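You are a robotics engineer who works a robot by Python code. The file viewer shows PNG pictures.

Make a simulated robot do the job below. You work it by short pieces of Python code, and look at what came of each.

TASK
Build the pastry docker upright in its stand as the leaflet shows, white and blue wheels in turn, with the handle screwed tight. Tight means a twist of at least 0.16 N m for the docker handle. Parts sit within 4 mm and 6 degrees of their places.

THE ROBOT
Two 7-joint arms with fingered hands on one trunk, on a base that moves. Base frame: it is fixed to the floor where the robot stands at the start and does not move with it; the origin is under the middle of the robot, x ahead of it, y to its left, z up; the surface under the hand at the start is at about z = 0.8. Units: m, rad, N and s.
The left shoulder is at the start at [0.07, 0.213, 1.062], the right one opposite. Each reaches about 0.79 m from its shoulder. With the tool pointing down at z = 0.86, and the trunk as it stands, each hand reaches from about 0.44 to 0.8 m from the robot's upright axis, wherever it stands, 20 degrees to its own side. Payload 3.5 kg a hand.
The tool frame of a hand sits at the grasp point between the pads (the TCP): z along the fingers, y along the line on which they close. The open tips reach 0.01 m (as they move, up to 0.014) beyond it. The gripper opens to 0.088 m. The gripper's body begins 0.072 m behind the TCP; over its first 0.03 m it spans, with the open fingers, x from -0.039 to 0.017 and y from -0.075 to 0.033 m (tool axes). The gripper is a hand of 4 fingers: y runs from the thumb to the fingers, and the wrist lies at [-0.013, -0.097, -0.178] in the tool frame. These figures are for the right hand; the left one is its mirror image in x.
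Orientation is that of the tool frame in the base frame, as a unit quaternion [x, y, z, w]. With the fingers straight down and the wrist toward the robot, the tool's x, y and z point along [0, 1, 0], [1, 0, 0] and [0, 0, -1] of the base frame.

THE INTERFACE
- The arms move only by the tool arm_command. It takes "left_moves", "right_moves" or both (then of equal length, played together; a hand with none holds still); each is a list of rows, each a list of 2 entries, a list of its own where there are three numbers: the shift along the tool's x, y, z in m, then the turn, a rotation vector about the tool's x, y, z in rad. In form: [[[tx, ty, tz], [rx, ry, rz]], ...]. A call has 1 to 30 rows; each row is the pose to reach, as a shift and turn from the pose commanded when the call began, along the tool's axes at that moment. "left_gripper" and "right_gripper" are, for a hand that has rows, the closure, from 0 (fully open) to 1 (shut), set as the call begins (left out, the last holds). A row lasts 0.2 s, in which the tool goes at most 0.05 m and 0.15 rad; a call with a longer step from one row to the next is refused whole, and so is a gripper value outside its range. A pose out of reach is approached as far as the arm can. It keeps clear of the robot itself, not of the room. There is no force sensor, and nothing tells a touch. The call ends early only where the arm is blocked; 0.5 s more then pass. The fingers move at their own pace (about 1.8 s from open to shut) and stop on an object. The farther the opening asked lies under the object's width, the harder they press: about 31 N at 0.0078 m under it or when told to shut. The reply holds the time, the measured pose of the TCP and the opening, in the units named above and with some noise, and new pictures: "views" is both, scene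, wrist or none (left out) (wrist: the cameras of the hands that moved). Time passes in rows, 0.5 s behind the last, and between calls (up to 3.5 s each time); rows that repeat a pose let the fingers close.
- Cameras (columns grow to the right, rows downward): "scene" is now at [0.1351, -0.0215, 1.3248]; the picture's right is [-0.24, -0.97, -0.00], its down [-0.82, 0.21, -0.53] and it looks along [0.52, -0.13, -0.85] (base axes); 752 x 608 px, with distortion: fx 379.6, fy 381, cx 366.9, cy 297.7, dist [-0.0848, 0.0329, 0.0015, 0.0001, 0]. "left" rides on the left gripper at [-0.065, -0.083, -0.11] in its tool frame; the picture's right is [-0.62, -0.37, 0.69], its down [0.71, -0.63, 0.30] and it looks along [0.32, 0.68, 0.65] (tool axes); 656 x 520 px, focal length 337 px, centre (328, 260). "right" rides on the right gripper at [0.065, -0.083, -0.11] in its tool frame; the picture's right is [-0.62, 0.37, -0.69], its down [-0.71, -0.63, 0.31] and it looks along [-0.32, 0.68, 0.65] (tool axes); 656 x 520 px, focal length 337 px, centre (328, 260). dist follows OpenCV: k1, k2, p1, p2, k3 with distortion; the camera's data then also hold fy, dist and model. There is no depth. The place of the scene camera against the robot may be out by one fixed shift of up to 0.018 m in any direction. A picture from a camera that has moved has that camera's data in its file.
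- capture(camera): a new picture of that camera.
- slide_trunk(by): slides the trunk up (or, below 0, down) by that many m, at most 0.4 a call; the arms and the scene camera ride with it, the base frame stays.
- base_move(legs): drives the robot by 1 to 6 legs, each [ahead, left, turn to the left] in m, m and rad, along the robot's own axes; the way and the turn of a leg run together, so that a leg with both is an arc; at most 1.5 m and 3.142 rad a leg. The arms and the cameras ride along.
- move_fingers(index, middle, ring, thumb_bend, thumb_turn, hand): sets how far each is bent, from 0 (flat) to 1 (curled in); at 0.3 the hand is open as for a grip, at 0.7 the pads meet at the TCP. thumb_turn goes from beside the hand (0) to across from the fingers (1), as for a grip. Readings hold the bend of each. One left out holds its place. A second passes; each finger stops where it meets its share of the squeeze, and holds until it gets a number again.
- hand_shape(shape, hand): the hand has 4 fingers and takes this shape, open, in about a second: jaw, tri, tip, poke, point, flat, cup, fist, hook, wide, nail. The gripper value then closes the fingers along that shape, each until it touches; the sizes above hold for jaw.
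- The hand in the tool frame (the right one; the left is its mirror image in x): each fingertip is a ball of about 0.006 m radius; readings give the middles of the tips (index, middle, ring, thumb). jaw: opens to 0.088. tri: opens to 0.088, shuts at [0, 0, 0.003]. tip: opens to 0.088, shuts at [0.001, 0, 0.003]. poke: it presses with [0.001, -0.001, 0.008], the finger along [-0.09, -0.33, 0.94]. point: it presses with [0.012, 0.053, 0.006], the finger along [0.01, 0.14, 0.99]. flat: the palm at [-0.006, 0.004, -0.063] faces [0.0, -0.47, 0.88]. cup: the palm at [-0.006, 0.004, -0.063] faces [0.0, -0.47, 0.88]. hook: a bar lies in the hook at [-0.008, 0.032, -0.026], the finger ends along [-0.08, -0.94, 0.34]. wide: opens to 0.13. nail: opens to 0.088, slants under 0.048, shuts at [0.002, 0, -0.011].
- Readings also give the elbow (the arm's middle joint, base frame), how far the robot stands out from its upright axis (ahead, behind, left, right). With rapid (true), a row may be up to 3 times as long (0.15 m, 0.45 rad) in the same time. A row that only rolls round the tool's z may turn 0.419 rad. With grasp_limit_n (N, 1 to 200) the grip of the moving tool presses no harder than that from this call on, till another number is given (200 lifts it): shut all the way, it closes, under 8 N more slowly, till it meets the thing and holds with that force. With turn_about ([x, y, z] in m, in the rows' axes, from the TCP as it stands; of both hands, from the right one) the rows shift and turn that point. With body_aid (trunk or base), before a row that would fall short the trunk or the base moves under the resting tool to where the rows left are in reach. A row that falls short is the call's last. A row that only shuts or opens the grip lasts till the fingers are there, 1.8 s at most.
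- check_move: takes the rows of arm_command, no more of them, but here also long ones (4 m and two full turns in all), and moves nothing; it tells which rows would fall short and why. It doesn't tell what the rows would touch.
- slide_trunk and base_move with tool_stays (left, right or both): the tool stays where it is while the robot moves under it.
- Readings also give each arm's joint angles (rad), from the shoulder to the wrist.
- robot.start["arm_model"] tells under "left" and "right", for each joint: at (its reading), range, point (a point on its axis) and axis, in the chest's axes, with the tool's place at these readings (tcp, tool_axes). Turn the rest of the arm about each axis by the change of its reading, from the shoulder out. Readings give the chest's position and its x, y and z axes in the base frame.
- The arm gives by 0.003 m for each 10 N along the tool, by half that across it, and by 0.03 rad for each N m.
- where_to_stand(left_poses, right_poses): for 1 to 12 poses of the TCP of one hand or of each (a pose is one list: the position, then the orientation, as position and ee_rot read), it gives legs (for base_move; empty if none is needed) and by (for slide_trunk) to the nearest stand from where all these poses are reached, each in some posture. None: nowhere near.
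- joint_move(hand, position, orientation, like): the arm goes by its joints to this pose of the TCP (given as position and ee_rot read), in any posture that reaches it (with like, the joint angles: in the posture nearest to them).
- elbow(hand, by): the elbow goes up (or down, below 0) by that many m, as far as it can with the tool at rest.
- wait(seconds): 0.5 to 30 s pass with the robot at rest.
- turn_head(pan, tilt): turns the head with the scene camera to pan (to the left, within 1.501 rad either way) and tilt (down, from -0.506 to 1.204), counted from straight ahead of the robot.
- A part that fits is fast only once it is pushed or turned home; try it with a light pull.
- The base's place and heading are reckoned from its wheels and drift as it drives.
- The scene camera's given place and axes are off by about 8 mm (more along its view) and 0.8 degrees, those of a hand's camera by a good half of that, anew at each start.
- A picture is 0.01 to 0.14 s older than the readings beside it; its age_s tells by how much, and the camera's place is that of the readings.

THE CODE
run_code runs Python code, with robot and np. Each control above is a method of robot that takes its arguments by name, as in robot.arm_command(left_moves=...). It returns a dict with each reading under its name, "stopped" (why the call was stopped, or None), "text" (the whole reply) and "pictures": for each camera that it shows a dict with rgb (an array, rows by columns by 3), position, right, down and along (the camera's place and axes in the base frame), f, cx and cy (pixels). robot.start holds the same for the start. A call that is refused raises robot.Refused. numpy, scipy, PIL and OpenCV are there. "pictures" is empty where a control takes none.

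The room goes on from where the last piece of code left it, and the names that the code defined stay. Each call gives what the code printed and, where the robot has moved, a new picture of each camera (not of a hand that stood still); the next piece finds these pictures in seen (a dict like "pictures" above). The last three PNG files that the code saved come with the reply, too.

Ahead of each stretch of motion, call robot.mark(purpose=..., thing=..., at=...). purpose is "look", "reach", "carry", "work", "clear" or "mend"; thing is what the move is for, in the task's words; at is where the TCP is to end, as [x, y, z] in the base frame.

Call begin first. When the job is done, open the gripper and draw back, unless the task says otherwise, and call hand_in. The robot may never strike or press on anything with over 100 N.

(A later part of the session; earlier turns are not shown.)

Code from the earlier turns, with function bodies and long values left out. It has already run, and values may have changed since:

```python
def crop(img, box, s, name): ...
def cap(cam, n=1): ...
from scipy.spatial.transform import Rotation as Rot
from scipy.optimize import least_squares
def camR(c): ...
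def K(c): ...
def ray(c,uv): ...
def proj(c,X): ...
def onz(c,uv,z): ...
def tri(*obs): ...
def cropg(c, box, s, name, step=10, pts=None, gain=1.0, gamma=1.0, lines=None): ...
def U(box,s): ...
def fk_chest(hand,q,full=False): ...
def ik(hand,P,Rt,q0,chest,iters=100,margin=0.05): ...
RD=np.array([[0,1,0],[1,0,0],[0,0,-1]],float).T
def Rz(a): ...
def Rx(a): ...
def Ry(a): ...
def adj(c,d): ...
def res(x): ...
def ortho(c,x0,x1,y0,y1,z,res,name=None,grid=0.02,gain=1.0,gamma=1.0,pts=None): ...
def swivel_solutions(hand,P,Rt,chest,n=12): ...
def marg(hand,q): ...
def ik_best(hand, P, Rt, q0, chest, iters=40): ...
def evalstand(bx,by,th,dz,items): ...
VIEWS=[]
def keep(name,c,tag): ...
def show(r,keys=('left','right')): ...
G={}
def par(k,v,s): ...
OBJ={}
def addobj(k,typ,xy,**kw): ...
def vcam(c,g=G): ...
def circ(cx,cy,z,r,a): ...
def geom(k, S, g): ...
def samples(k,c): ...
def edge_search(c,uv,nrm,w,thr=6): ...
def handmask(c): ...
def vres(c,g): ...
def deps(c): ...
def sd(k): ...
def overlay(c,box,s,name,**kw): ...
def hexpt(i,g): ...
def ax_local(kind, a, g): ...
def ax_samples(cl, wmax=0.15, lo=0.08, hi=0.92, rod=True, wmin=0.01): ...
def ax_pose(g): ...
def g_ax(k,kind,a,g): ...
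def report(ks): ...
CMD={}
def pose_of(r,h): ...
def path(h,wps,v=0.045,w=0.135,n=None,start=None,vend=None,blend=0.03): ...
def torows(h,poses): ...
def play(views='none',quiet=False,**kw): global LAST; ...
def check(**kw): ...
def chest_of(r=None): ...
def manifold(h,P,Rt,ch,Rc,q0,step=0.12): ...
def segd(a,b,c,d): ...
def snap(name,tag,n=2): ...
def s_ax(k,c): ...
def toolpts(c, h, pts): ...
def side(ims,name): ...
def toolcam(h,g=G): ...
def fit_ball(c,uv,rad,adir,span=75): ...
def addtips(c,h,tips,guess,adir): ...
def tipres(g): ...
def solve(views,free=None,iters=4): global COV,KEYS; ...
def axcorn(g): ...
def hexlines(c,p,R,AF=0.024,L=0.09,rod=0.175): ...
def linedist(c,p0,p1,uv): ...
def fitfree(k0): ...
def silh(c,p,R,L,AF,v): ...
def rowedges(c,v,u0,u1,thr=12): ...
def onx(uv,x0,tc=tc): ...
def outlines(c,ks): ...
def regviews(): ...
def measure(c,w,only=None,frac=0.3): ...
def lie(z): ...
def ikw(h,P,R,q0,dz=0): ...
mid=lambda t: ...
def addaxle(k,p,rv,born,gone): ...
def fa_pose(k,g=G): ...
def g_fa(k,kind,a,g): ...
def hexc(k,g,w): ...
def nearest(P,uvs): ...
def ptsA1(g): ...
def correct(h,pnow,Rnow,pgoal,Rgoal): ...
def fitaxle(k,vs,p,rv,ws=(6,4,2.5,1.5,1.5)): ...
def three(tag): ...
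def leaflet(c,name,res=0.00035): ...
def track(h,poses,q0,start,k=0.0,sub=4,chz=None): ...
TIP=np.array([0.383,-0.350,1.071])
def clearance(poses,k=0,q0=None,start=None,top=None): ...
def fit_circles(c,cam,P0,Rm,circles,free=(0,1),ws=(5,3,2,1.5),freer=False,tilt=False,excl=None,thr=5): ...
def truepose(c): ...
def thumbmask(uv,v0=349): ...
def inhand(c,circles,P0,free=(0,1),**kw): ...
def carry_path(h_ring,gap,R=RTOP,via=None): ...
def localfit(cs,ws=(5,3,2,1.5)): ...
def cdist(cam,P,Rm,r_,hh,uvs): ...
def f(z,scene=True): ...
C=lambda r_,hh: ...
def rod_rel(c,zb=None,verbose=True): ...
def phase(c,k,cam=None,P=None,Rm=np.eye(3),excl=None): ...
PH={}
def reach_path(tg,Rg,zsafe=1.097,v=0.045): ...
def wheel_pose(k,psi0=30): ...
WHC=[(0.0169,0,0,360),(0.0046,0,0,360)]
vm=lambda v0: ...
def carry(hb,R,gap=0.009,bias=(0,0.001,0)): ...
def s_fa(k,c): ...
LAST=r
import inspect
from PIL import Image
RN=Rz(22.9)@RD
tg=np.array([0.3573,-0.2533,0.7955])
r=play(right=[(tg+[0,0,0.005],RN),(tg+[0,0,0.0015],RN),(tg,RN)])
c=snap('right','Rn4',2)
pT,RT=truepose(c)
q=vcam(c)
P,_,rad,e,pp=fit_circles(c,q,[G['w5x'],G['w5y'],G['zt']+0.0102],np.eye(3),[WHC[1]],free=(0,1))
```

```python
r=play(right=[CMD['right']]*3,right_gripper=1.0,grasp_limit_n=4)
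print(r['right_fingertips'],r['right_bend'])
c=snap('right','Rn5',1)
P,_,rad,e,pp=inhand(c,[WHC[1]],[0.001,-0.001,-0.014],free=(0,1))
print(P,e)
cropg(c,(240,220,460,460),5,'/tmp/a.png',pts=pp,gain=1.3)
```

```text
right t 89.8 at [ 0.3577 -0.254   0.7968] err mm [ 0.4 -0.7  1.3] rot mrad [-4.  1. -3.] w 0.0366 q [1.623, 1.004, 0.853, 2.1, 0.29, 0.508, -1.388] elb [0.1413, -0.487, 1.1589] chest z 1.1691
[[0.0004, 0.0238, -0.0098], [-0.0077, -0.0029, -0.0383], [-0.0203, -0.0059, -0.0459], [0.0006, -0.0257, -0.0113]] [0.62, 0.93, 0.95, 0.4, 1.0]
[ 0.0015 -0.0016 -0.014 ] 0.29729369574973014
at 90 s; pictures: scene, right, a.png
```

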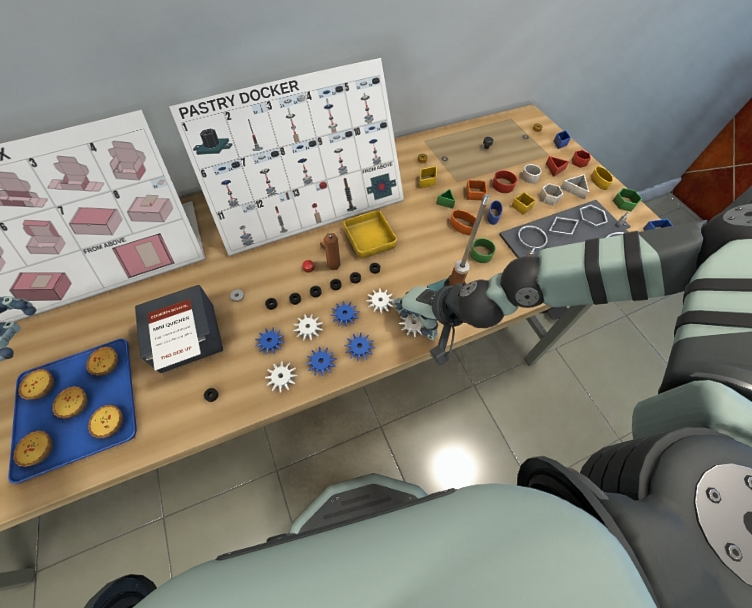

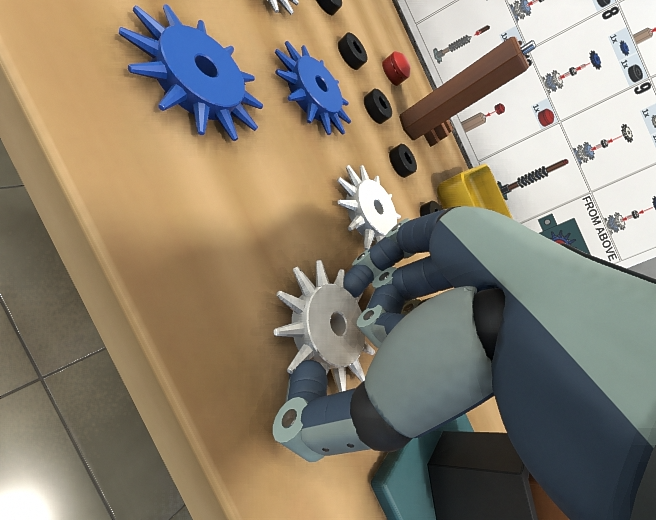

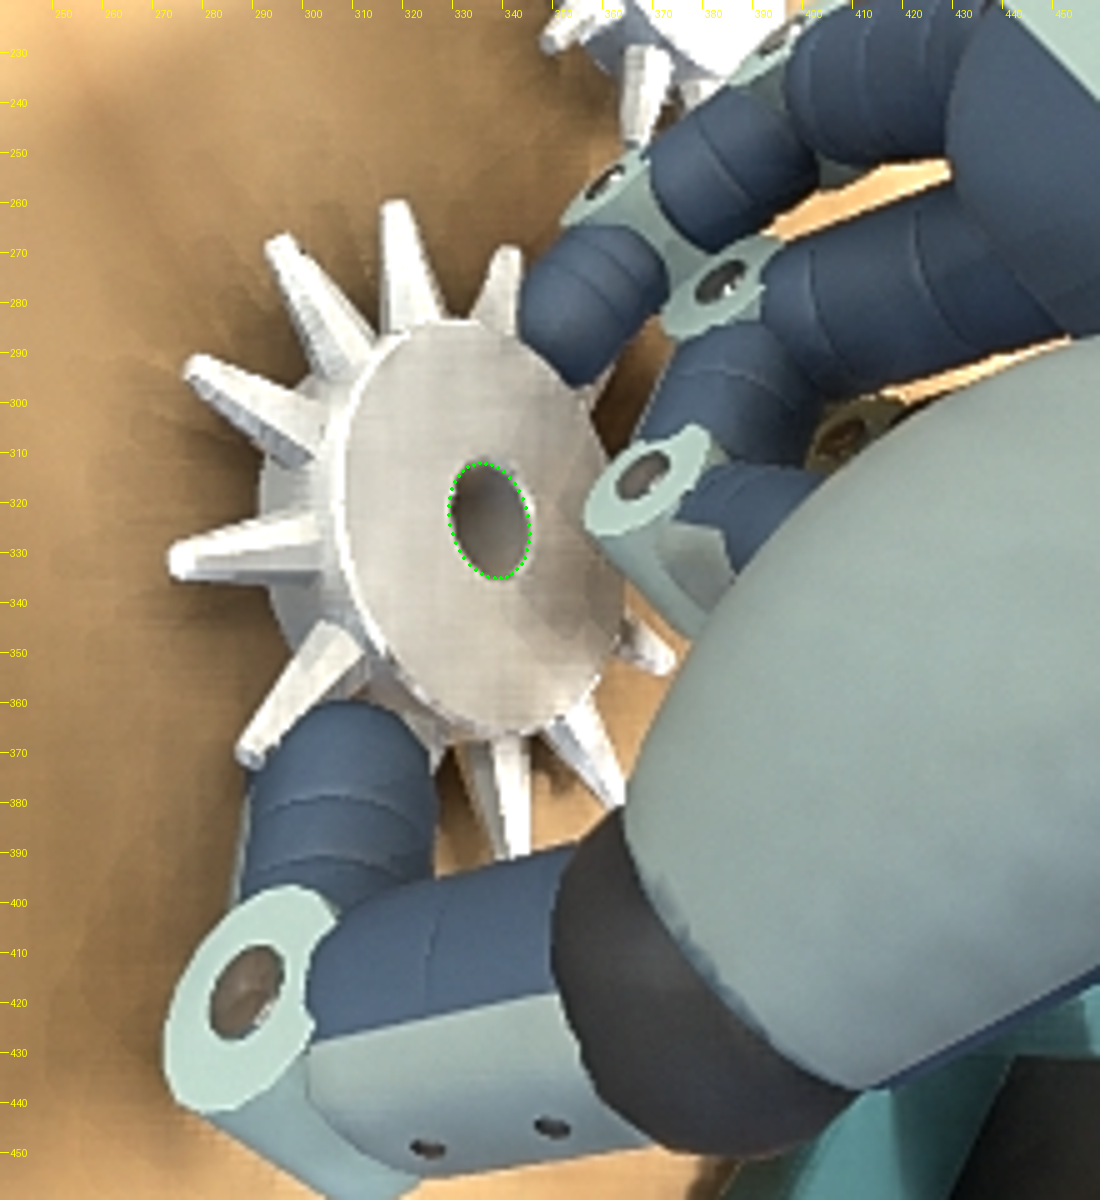

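```python
robot.mark(purpose='carry',thing='white wheel',at=[0.383,-0.350,1.07])
p0=CMD['right'][0].copy()
r=play(right=[(p0+[0,0,0.004],RN),(p0+[0,0,0.012],RN)])
print(r['right_fingertips'],r['right_bend'])
def wfit(c,P0,Rm=np.eye(3)):
    ex=lambda uv:(uv[:,0]>353)|((uv[:,1]<296)&(uv[:,0]>341))
    return fit_circles(c,toolcam('right'),P0,Rm,WHC,free=(0,1,2),tilt=True,excl=ex)
c=snap('right','Rn6',1)
P,Rm,rad,e,pp=wfit(c,[0.0015,-0.0016,-0.014]); print(P,Rot.from_matrix(Rm).as_rotvec(degrees=True),e)
cropg(c,(240,220,460,460),5,'/tmp/a.png',pts=pp,gain=1.3)
```

```text
right t 90.7 at [ 0.3579 -0.2527  0.8075] err mm [0.6 0.6 0. ] rot mrad [-4.  1. -3.] w 0.0317 q [1.663, 1.012, 0.859, 2.128, 0.335, 0.506, -1.354] elb [0.1415, -0.4886, 1.1667] chest z 1.169
[[0.0013, 0.0188, -0.0092], [-0.0077, -0.0029, -0.0383], [-0.0203, -0.0059, -0.0459], [0.0015, -0.0286, -0.0107]] [0.69, 0.93, 0.95, 0.38, 1.0]
[ 0.0037 -0.0039 -0.0156] [-6.2364  3.5288  0.1586] 0.8069929246876999
at 91 s; pictures: scene, right, a.png
```

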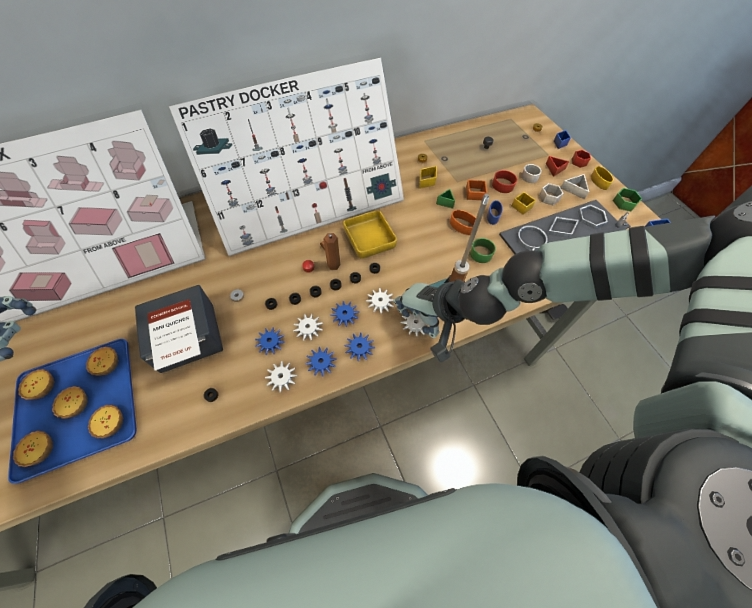

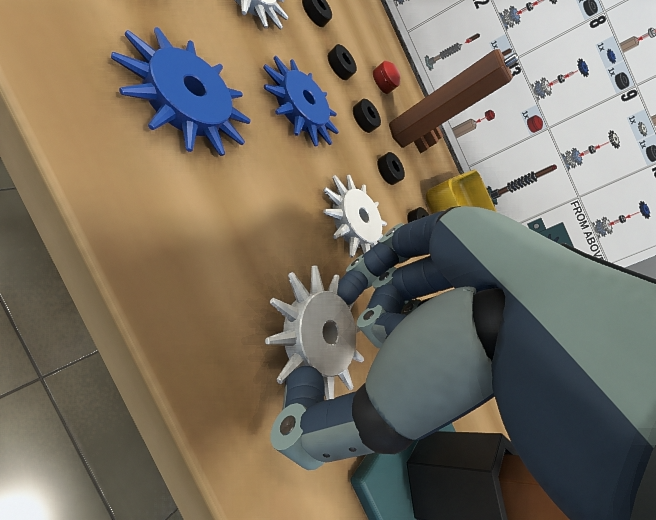

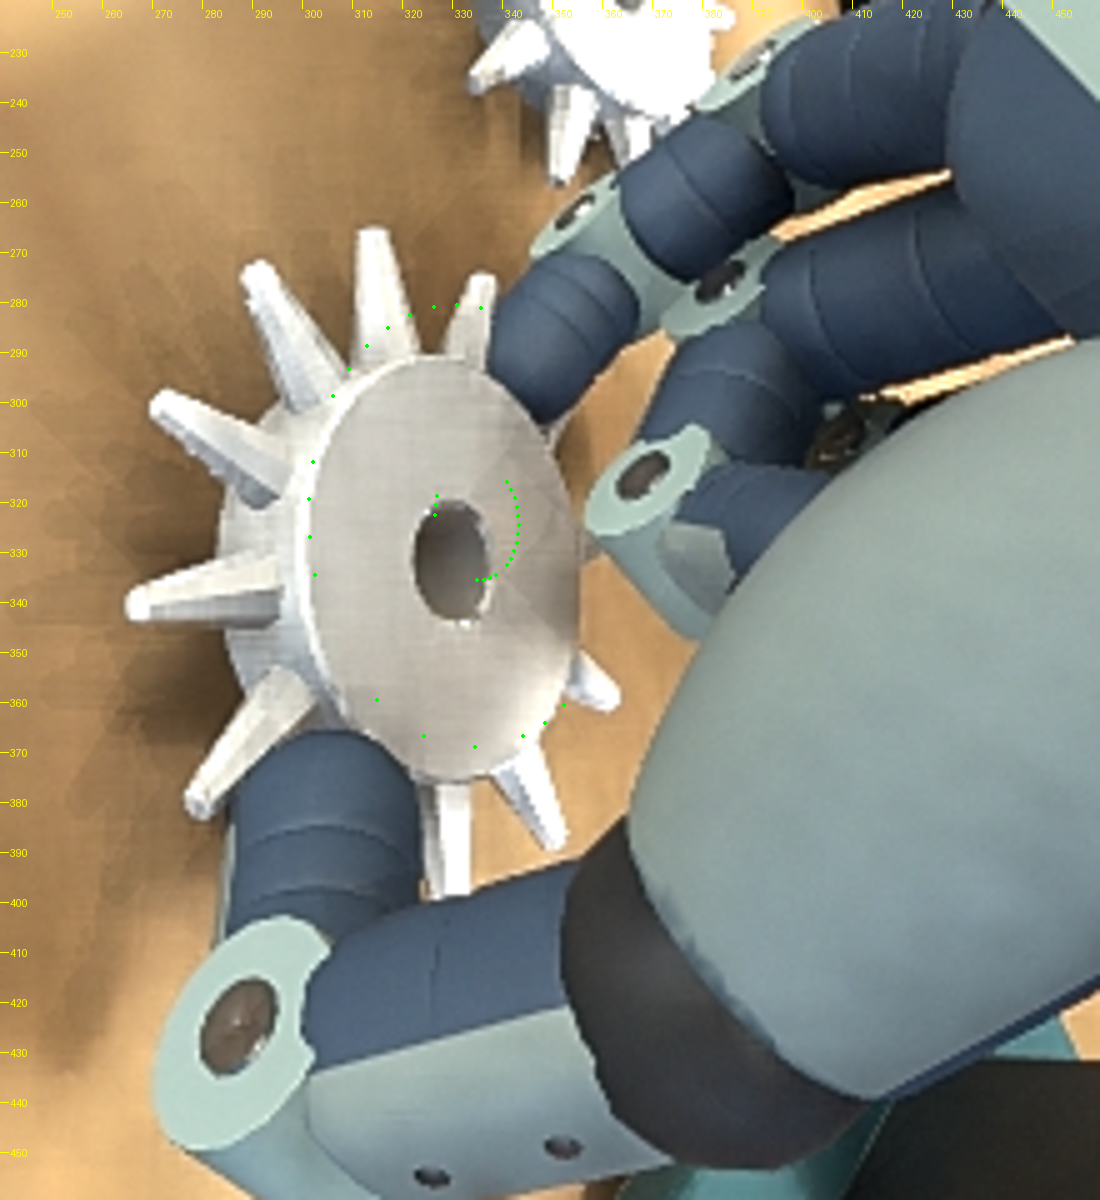

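```python
def wfit(c,P0,Rm=np.eye(3),ws=(5,3,2,1.5)):
    ex=lambda uv:(uv[:,0]>356)
    return fit_circles(c,toolcam('right'),P0,Rm,WHC,free=(0,1,2),tilt=True,excl=ex,ws=ws)
P0=onz(toolcam('right'),[329.3,331.5],-0.013); print(P0)
P,Rm,rad,e,pp=wfit(c,P0); print(P,Rot.from_matrix(Rm).as_rotvec(degrees=True),e)
a=cropg(c,(250,250,400,420),4,None,pts=pp,gain=1.2)
r=robot.wait(seconds=1.0); print(r['time_s'],r['right_fingertips'],r['right_gripper_width'])
c2=snap('right','Rn7',1)
P,Rm,rad,e,pp=wfit(c2,P,Rm); print(P,Rot.from_matrix(Rm).as_rotvec(degrees=True),e)
b=cropg(c2,(250,250,400,420),4,None,pts=pp,gain=1.2)
im=Image.new('RGB',(a.width*2,a.height)); im.paste(a,(0,0)); im.paste(b,(a.width,0)); im.save('/tmp/a.png')
```

```text
[ 0.0028 -0.0066 -0.013 ]
[-0.0007 -0.003  -0.0084] [-2.4981  5.5418  0.0282] 0.4094056178126271
91.7 [[0.0025, 0.0135, -0.008], [-0.0077, -0.0029, -0.0383], [-0.0203, -0.0059, -0.0459], [0.0005, -0.0331, -0.0092]] 0.0284
[-0.0022 -0.0023 -0.0047] [-22.1156   9.0946   1.0364] 0.49728332196987607
at 92 s; pictures: scene, right, a.png
```

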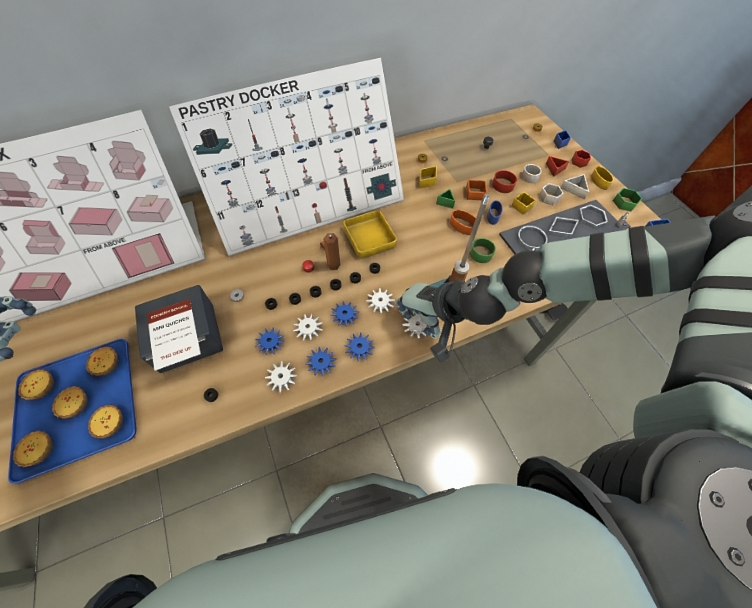

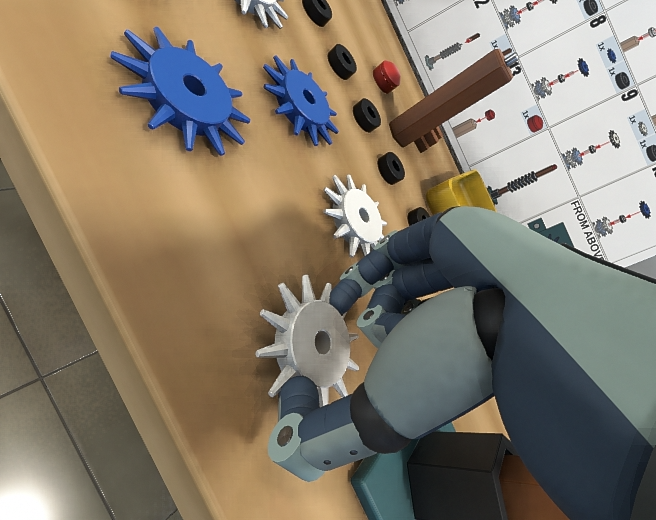

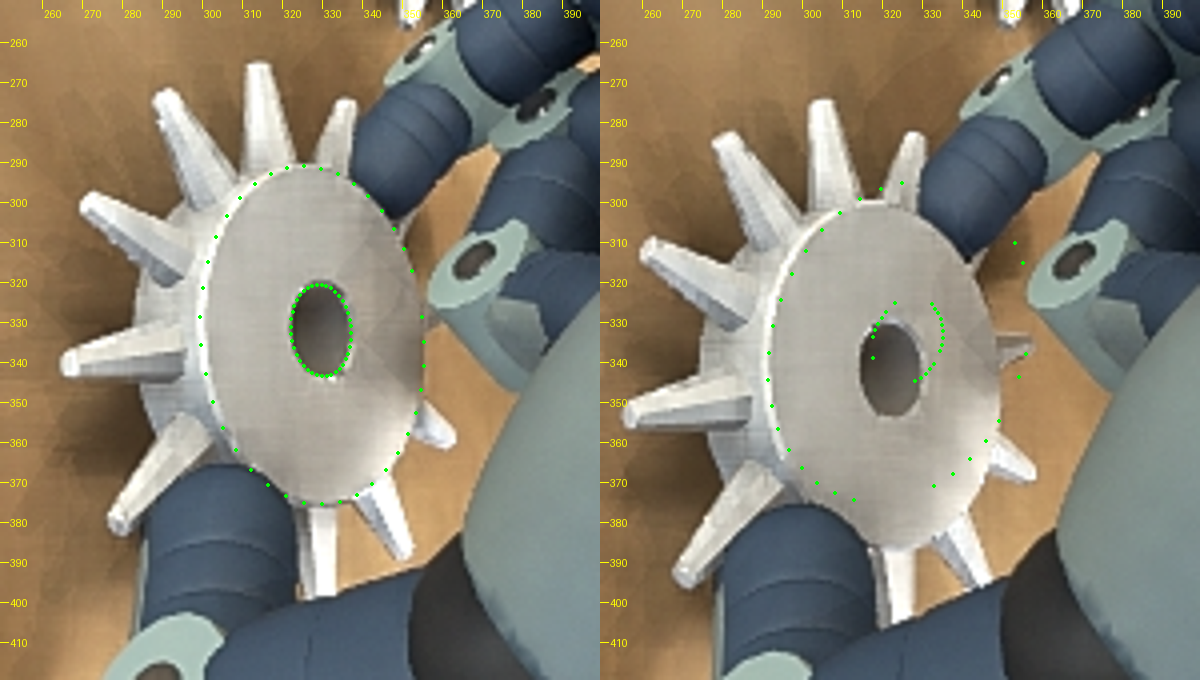

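```python
r=play(right=[CMD['right']]*2,right_gripper=0.635,grasp_limit_n=4)
print(r['right_fingertips'],r['right_bend'])
c=snap('right','Rn8',1)
cropg(c,(240,220,460,460),5,'/tmp/a.png',gain=1.3)
```

```text
right t 92.8 at [ 0.3581 -0.2527  0.8073] err mm [ 0.8  0.6 -0.2] rot mrad [-4.  1. -3.] w 0.0359 q [1.662, 1.012, 0.859, 2.126, 0.333, 0.506, -1.354] elb [0.1415, -0.4886, 1.1667] chest z 1.169
[[0.0006, 0.0252, -0.0099], [-0.0068, -0.0032, -0.0417], [-0.0209, -0.0065, -0.0491], [0.0007, -0.0231, -0.0127]] [0.61, 0.95, 0.97, 0.43, 1.0]
at 93 s; pictures: scene, right, a.png
```

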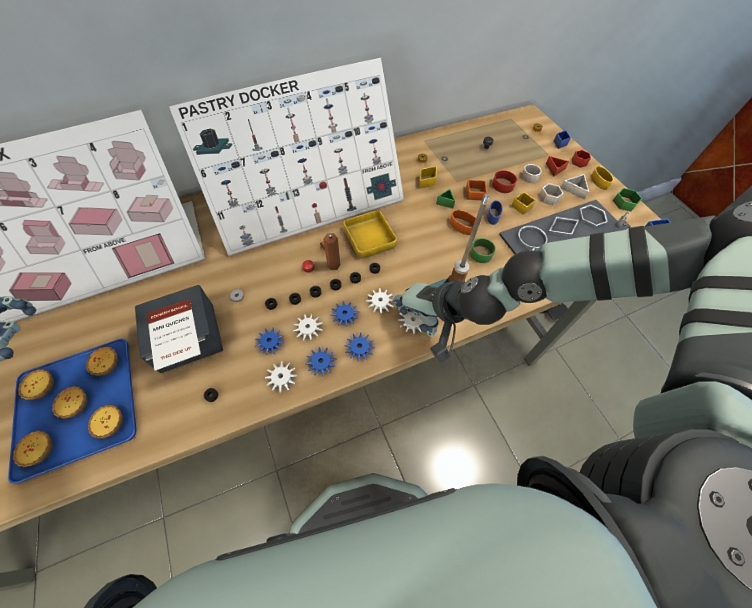

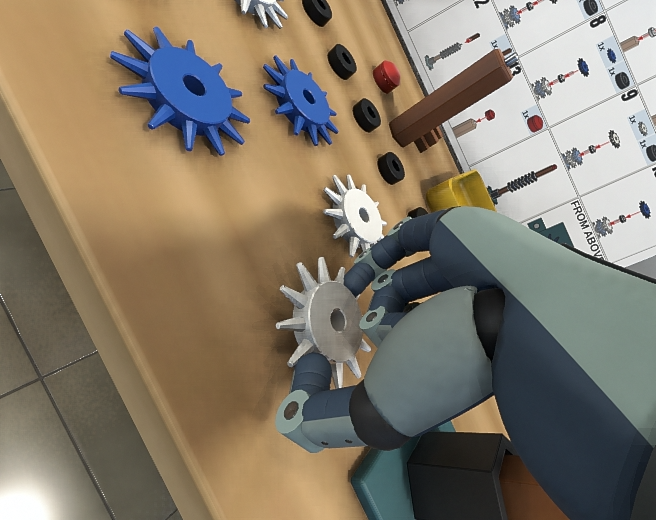

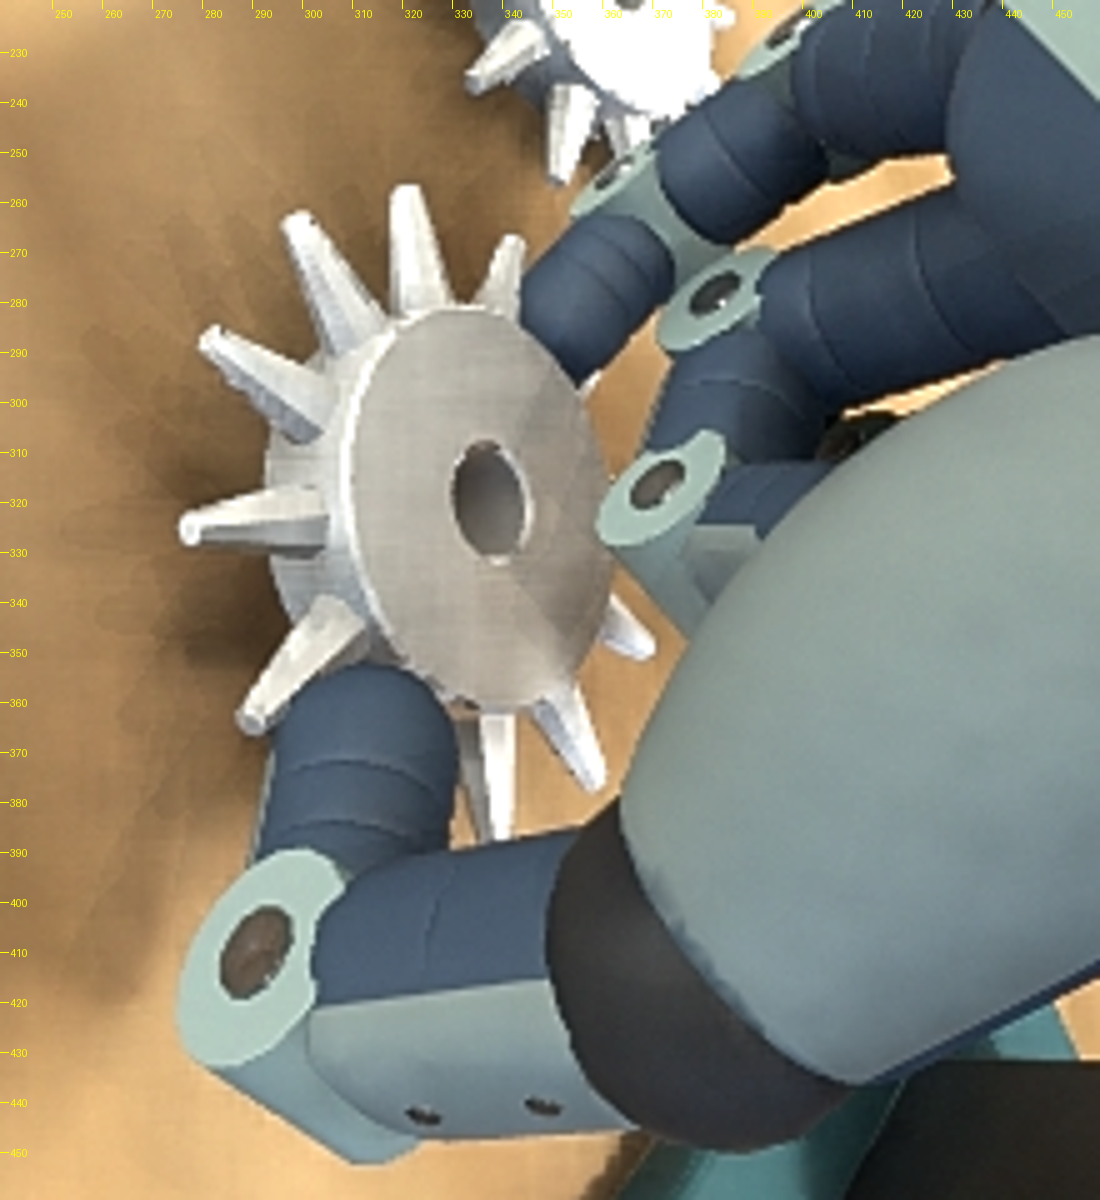

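```python
WP=dict(R=0.0169,rh=0.0046,r1=0.028,a0=0.0024,a1=0.0013,h=0.005)
def wheel_edges(cam,P,Rm,ph,wp):
    # Rm: z axis points from the top face toward the bottom face
    U=[];N=[]
    for r_,n_ in ((wp['R'],48),(wp['rh'],24)):
        a=np.linspace(0,2*np.pi,n_,endpoint=False)
        f=lambda a:proj(cam,np.c_[r_*np.cos(a),r_*np.sin(a),0*a]@Rm.T+P)
        uv=f(a); t=f(a+1e-3)-uv; t/=np.linalg.norm(t,axis=1)[:,None]; U.append(uv); N.append(np.c_[-t[:,1],t[:,0]])
    for k in range(12):
        a=ph+k*np.pi/6; d=Rm@[np.cos(a),np.sin(a),0]
        for r_ in (0.0225,0.024,0.0255):
            X=P+Rm[:,2]*wp['h']+d*r_; v=X-cam['position']; s=np.cross(d,v); s/=np.linalg.norm(s)
            rad=wp['a0']+(wp['a1']-wp['a0'])*(r_-0.017)/0.011
            uv=proj(cam,np.array([X+s*rad,X-s*rad])); n=uv[0]-uv[1]; n/=np.linalg.norm(n)
            U.append(uv); N.append(np.array([n,-n]))
        X=P+Rm[:,2]*wp['h']+d*wp['r1']; v=X-cam['position']; v/=np.linalg.norm(v); e=d-v*(d@v); e/=np.linalg.norm(e)
        uv=proj(cam,np.array([X+e*wp['a1']*abs(d@v),X+e*0.003])); n=uv[1]-uv[0]; n/=np.linalg.norm(n)
        U.append(np.array([uv[0]]*2)); N.append(np.array([n]*2))
    return np.vstack(U),np.vstack(N)
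def wheelfit(c,cam,P,Rm,ph,excl=None,freepose=True,freewp=(),ws=(4,2.5,1.5,1.5)):
    wp=dict(WP); P=np.array(P,float)
    for w in ws:
        uv,n=wheel_edges(cam,P,Rm,ph,wp); m,ok=edge_search(c,uv,n,w,5)
        if excl is not None: ok&=~excl(uv)
        def un(z):
            q=dict(wp)
            for i,k in enumerate(freewp): q[k]+=z[6+i]
            if freepose: return P+z[:3],Rm@Rot.from_rotvec([z[3]*30,z[4]*30,0]).as_matrix(),ph+z[5]*30,q
            return P+Rm[:,0]*z[0]+Rm[:,1]*z[1],Rm,ph+z[5]*30,q
        s=least_squares(lambda z:np.r_[((wheel_edges(cam,*un(z))[0]-m)*n).sum(1)[ok],z*1e-2],np.zeros(6+len(freewp)),loss='cauchy',f_scale=0.4,x_scale=0.001)
        P,Rm,ph,wp=un(s.x)
    return P,Rm,ph,wp,np.median(np.abs(s.fun)),wheel_edges(cam,P,Rm,ph,wp)[0][ok]
import cv2
def polymask(*polys):
    M=np.zeros((520,656),np.uint8)
    for p in polys: cv2.fillPoly(M,[np.array(p,np.int32)],1)
    return lambda uv:M[np.clip(uv[:,1].round().astype(int),0,519),np.clip(uv[:,0].round().astype(int),0,655)]>0
NM=polymask([(341,262),(400,230),(450,300),(450,440),(270,440),(292,368),(312,349),(332,362),(332,385),(358,382),(372,345),(354,325),(356,300),(342,290)])
pics={v['tag']:v for v in VIEWS} if 'VIEWS' in globals() else None
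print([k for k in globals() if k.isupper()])
```

```text
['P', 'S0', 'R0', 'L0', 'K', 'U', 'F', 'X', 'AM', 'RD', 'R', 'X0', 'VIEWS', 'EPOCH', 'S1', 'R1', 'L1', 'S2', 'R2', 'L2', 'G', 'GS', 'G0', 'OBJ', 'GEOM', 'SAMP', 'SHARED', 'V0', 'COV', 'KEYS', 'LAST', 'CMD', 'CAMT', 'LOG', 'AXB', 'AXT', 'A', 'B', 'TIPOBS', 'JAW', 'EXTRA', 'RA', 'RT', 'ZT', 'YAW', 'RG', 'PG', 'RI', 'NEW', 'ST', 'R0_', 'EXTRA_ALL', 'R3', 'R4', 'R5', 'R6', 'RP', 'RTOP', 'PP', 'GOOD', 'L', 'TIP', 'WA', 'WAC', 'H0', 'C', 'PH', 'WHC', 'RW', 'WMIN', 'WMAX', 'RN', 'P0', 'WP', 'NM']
at 93 s; pictures: none, as the robot has not moved
```

```python
VV=VIEWS if isinstance(VIEWS,dict) else {v['tag']:v for v in VIEWS}
print(list(VV)[-8:])
c0=VV['Rn2']
P,Rm,ph,wp,e,pp=wheelfit(c0,vcam(c0),[0.357,-0.2533,G['zt']+0.0102],np.diag([1,-1,-1.]),-np.radians(7.9),excl=polymask([(280,366),(330,366),(330,450),(280,450)]),freepose=False,freewp=('R','rh','r1','a0','a1','h'))
print(P,np.degrees(ph),wp,e)
a=cropg(c0,(200,275,320,415),5,None,pts=pp)
WP.update(wp)
c=VV['Rn8']
P,Rm,ph,wp,e,pp=wheelfit(c,toolcam('right'),onz(toolcam('right'),[337.5,319.5],-0.014),Ry(5),np.radians(15),excl=NM)
print(P,Rot.from_matrix(Rm).as_rotvec(degrees=True),np.degrees(ph),e)
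b=cropg(c,(265,248,385,388),5,None,pts=pp)
im=Image.new('RGB',(a.width*2,a.height)); im.paste(a,(0,0)); im.paste(b,(a.width,0)); im.save('/tmp/a.png')
for t_,uv in (('Rn4',(339,323)),('Rn5',(337.5,323.5)),('Rn6',(329.3,331.5)),('Rn7',(322,341.5))):
    P1,R1_,ph1,_,e,pp=wheelfit(VV[t_],toolcam('right'),onz(toolcam('right'),uv,-0.013),Ry(3),np.radians(15),excl=NM)
    print(t_,P1,Rot.from_matrix(R1_).as_rotvec(degrees=True),np.degrees(ph1),e)
```

```text
['nail', 'Rn2', 'Rn3', 'Rn4', 'Rn5', 'Rn6', 'Rn7', 'Rn8']
[ 0.357  -0.2533  0.8113] -8.10132026814027 {'R': np.float64(0.016803995903434725), 'rh': np.float64(0.00451854870807906), 'r1': np.float64(0.02793649099065709), 'a0': np.float64(0.0030015470588130055), 'a1': np.float64(0.0010690537879785539), 'h': np.float64(0.0043150295509471834)} 0.12013312528401535
[ 0.001   0.0013 -0.012 ] [-0.3591  3.3815  0.016 ] 15.727153998937505 0.20181590624749085
Rn4 [ 0.0007 -0.0005 -0.0138] [ 0.0491  0.0313 -0.0093] 14.662723417686689 0.24606229881089808
Rn5 [ 0.0012 -0.0012 -0.0136] [-0.3014  0.2872  0.0192] 14.683042030997113 0.1706069630828333
Rn6 [ 0.0014 -0.0053 -0.0113] [-1.69    5.3991  0.0469] 14.519589247187767 0.2006717228393724
Rn7 [ 0.0012 -0.0097 -0.0092] [-0.7905  3.7801  0.0214] 13.968551303765475 0.21376953617418895
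at 93 s; pictures: a.png
```

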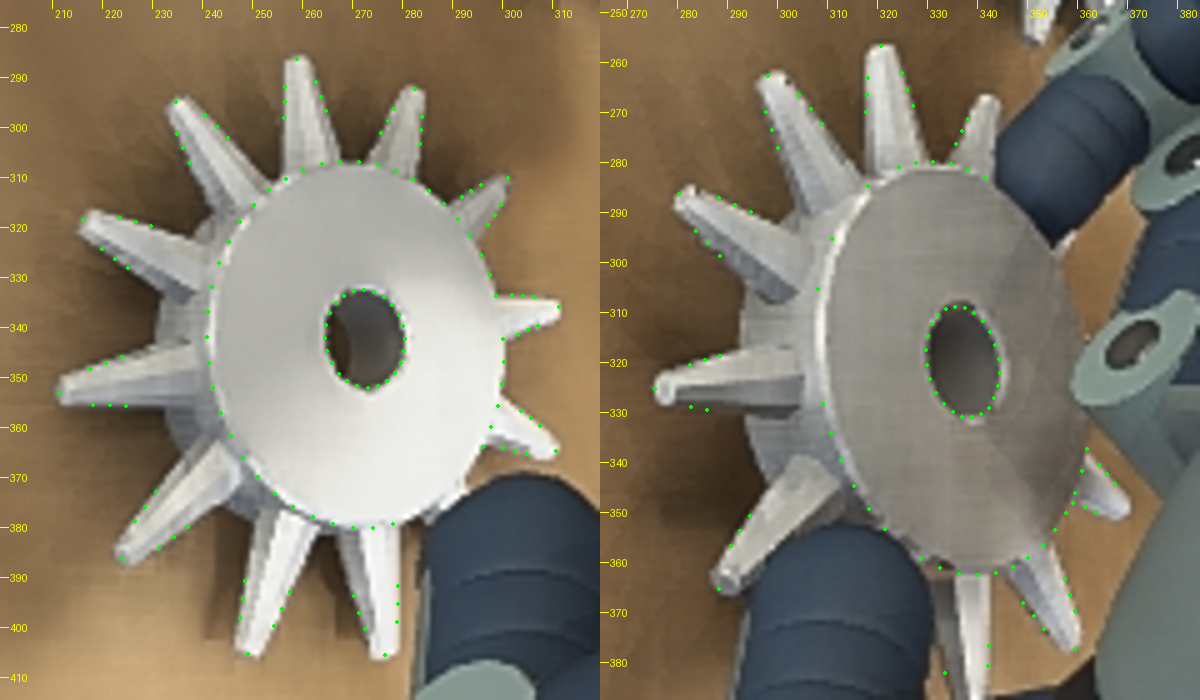

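```python
r=robot.wait(seconds=1.0); print(r['time_s'],r['right_fingertips'],r['right_gripper_width'])
c=snap('right','Rn9',1)
P,Rm,ph,wp,e,pp=wheelfit(c,toolcam('right'),P,Rm,ph,excl=NM)
print(P,Rot.from_matrix(Rm).as_rotvec(degrees=True),np.degrees(ph),e)
cropg(c,(240,220,460,460),5,'/tmp/a.png',gain=1.3,pts=pp)
```

```text
93.8 [[0.0006, 0.0252, -0.0099], [-0.0069, -0.0031, -0.0463], [-0.0213, -0.0051, -0.0527], [0.0016, -0.0227, -0.0113]] 0.0358
[ 0.0012  0.0011 -0.012 ] [-0.5618  3.2924  0.0221] 15.543270420211616 0.17402504101071103
at 94 s; pictures: scene, a.png
```

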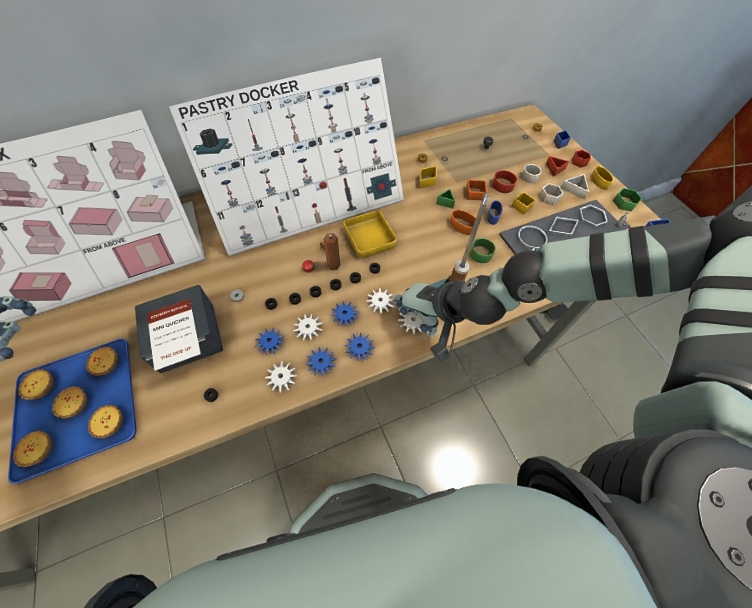

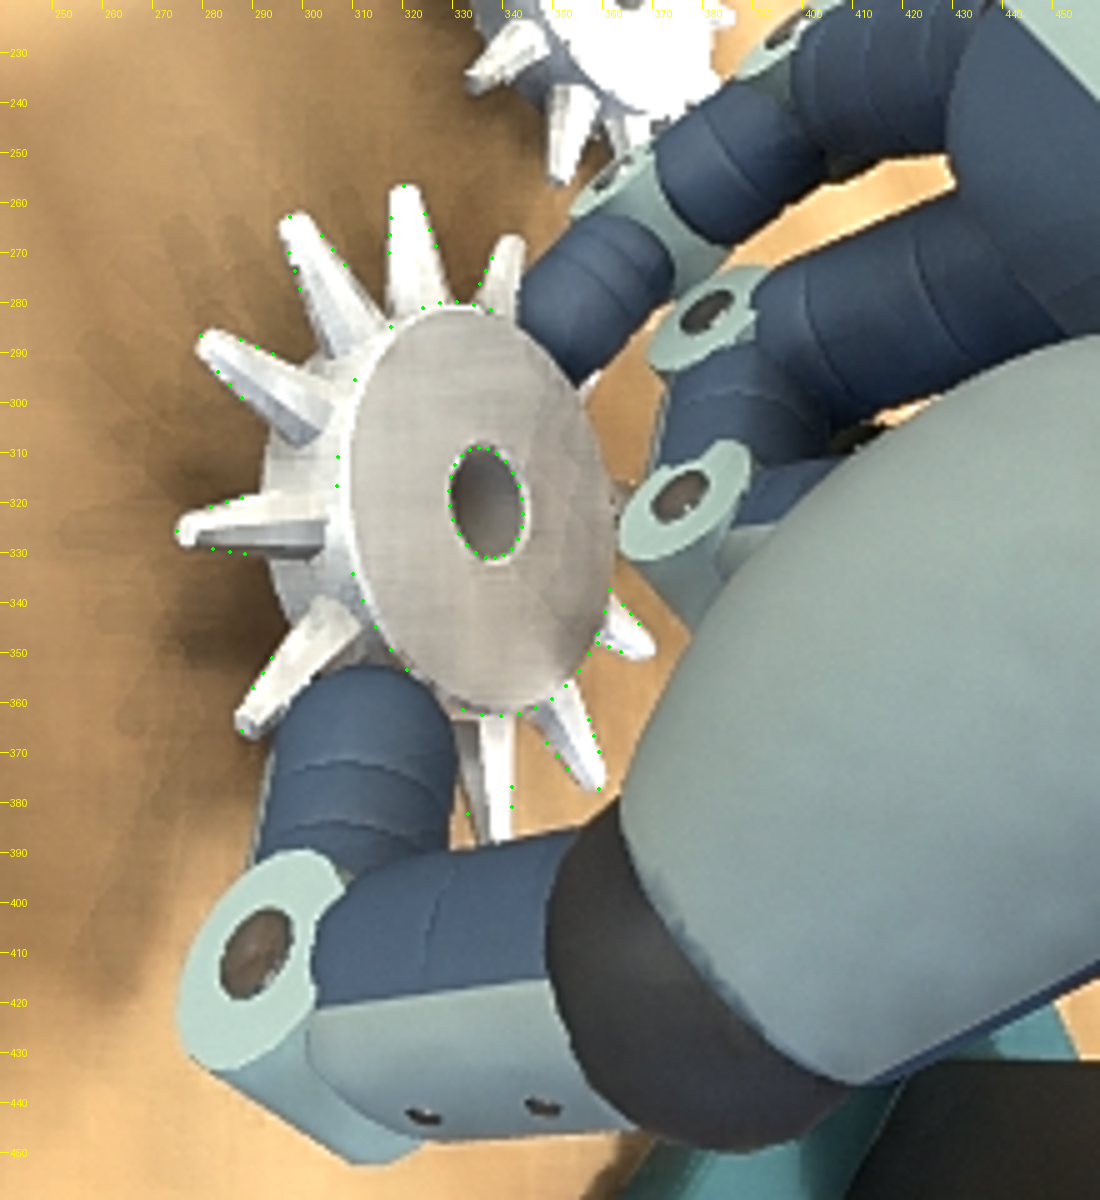

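```python
HW=dict(P=P,Rm=Rm,ph=ph)
hb=P+Rm[:,2]*0.0095
for psi in (15.5,45.5):
    Rt=Rz(psi)@RD@Rm.T
    ps=carry(hb,Rt,gap=0.012,bias=(0,0,0))
    print(psi,len(ps),ps[-1][0]); 
    r_=check(right=ps)
    try: print(clearance(ps,k=0.3)[0])
    except Exception as e: print(e)
```

```text
15.5 13 [ 0.3823 -0.3521  1.0806]
every row is in reach
right fingertips at the last pose, as now bent (base frame): [[0.406, -0.344, 1.09], [0.381, -0.357, 1.127], [0.383, -0.371, 1.134], [0.36, -0.357, 1.092]]
min arm-axle 0.120, end q [ 2.48  1.15  1.04  2.05  1.14 -0.12 -1.06] elbow [ 0.06 -0.5   1.27] margin 0.19 err 0.0001
45.5 13 [ 0.3835 -0.3522  1.0806]
every row is in reach
right fingertips at the last pose, as now bent (base frame): [[0.4, -0.333, 1.09], [0.385, -0.357, 1.127], [0.393, -0.368, 1.134], [0.366, -0.367, 1.092]]
min arm-axle 0.120, end q [ 2.41  1.16  1.04  1.86  1.05 -0.46 -1.66] elbow [ 0.06 -0.5   1.27] margin 0.20 err 0.0001
at 94 s; pictures: scene
```

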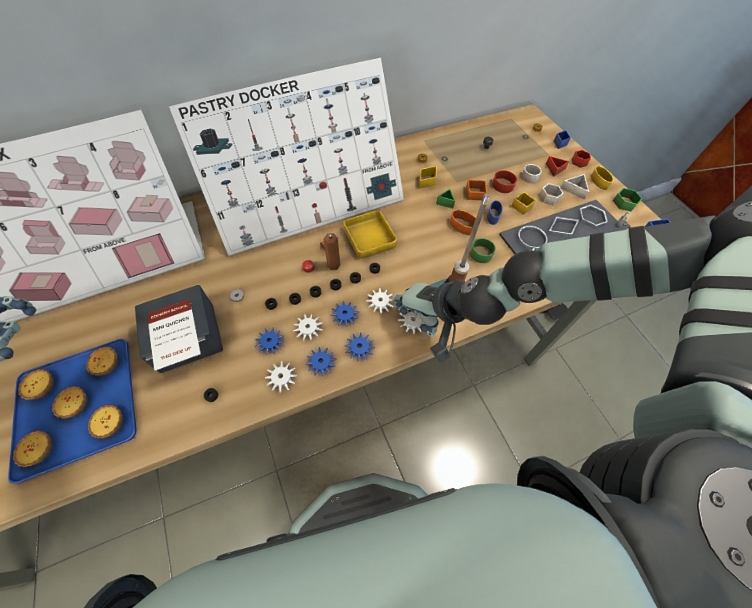

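```python
OBJ['w5']['gone']=c['vid']-8 if 'w5' in OBJ else None
Rt=Rz(15.5)@RD@Rm.T
ps=carry(hb,Rt,gap=0.012,bias=(0,0.001,0))
r=play(right=ps)
c=snap('right','Rt1',2); c['skip']=('wa1','wa2','w5','w4')
P,Rm,ph,wp,e,pp=wheelfit(c,toolcam('right'),P,Rm,ph,excl=NM)
print(P,Rot.from_matrix(Rm).as_rotvec(degrees=True),np.degrees(ph),e)
localfit([c]); pT,RT=truepose(c)
hb=P+Rm[:,2]*0.0095
print('hole bottom - TIP mm',1000*(pT+RT@hb-TIP),'axis',RT@Rm[:,2], 'pT-cmd',1000*(pT-CMD['right'][0]))
print(rod_rel(c)[:2])
q=vcam(c)
ln=[proj(q,np.array([TIP,TIP-[0,0,0.17]]))]
cropg(c,(130,220,460,460),3.5,'/tmp/a.png',gain=1.1,pts=pp,lines=ln)
```

```text
right t 96.7 at [ 0.3816 -0.3497  1.081 ] err mm [-0.7  1.4  0.4] rot mrad [-1.  1.  0.] w 0.0356 q [2.471, 1.164, 1.073, 2.063, 1.162, -0.119, -1.063] elb [0.0605, -0.5032, 1.2683] chest z 1.1676
[-0.0001  0.0026 -0.0102] [-1.2099  2.882   0.0427] 15.851704162277336 0.2650235159589256
hole bottom - TIP mm [ 1.4206  0.7989 11.5249] axis [ 0.0129 -0.0032 -0.9999] pT-cmd [-0.5077  0.7434  1.1954]
(np.float64(-0.013531700641664424), np.float64(0.192957439493753))
at 97 s; pictures: scene, right, a.png
```

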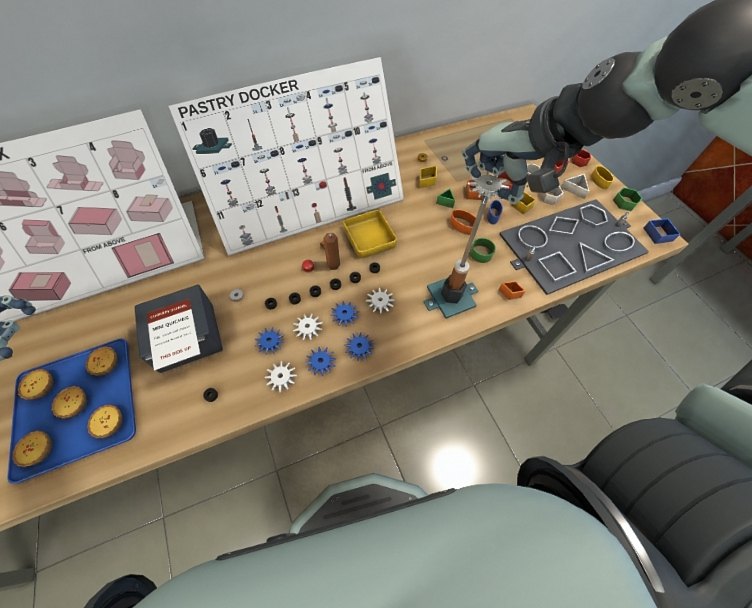

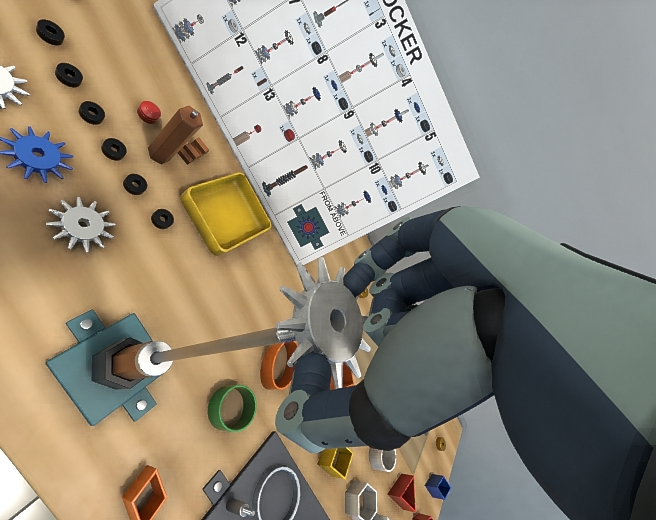

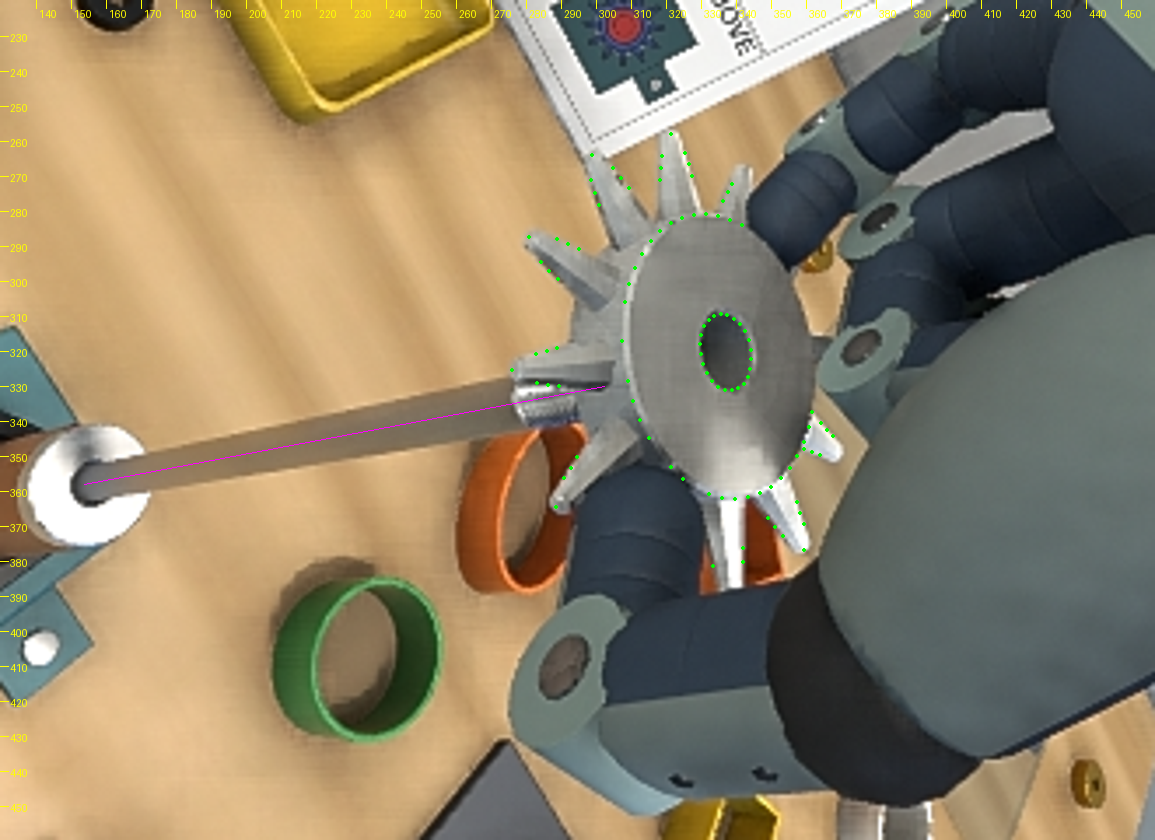

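```python
def hole_ray(c,P,Rm,ph):
    P1,Rm1,ph1,_,e,pp=wheelfit(c,toolcam('right'),P,Rm,ph,excl=NM)
    ft=np.array(LAST['right_fingertips']); ym=(ft[0,1]+ft[3,1])/2
    o=toolcam('right')['position']; P2=o+(P1-o)*(ym-o[1])/(P1[1]-o[1])
    return P2,Rm1,ph1,P1,e,pp
P,Rm,ph,P1,e,pp=hole_ray(c,P,Rm,ph); print(P,P1)
hb=P+Rm[:,2]*0.0095; d=pT+RT@hb-TIP; print(d*1000)
p=CMD['right'][0]-d+[0,0,0.003]
r=play(right=[(p+[0,0,0.004],Rt),(p,Rt)])
c=snap('right','Rt2',2); c['skip']=('wa1','wa2','w5','w4')
P,Rm,ph,P1,e,pp=hole_ray(c,P,Rm,ph); print(P,P1,Rot.from_matrix(Rm).as_rotvec(degrees=True))
localfit([c]); pT,RT=truepose(c)
hb=P+Rm[:,2]*0.0095; d=pT+RT@hb-TIP
print('hole bottom - TIP mm',1000*d,'axis',RT@Rm[:,2], 'pT-cmd',1000*(pT-CMD['right'][0]))
q=vcam(c)
ln=[proj(q,np.array([TIP,TIP-[0,0,0.17]]))]
cropg(c,(130,220,460,460),3.5,'/tmp/a.png',gain=1.1,pts=pp,lines=ln)
```

```text
[ 0.001   0.0013 -0.0118] [-0.0003  0.0028 -0.0099]
[-0.1772  1.5353 13.0522]
right t 97.3 at [ 0.3818 -0.3529  1.0725] err mm [-0.7 -0.3  1.9] rot mrad [-1.  1.  0.] w 0.0356 q [2.459, 1.178, 1.061, 2.072, 1.148, -0.101, -1.073] elb [0.0576, -0.5066, 1.264] chest z 1.1676
[ 0.0012  0.0013 -0.0119] [ 0.0008  0.0016 -0.0115] [-0.5217  3.1925  0.0216]
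hole bottom - TIP mm [-0.7801 -0.3801  4.7603] axis [-0.0002 -0.0018 -1.    ] pT-cmd [-1.1013  0.1278  2.8597]
at 97 s; pictures: scene, right, a.png
```

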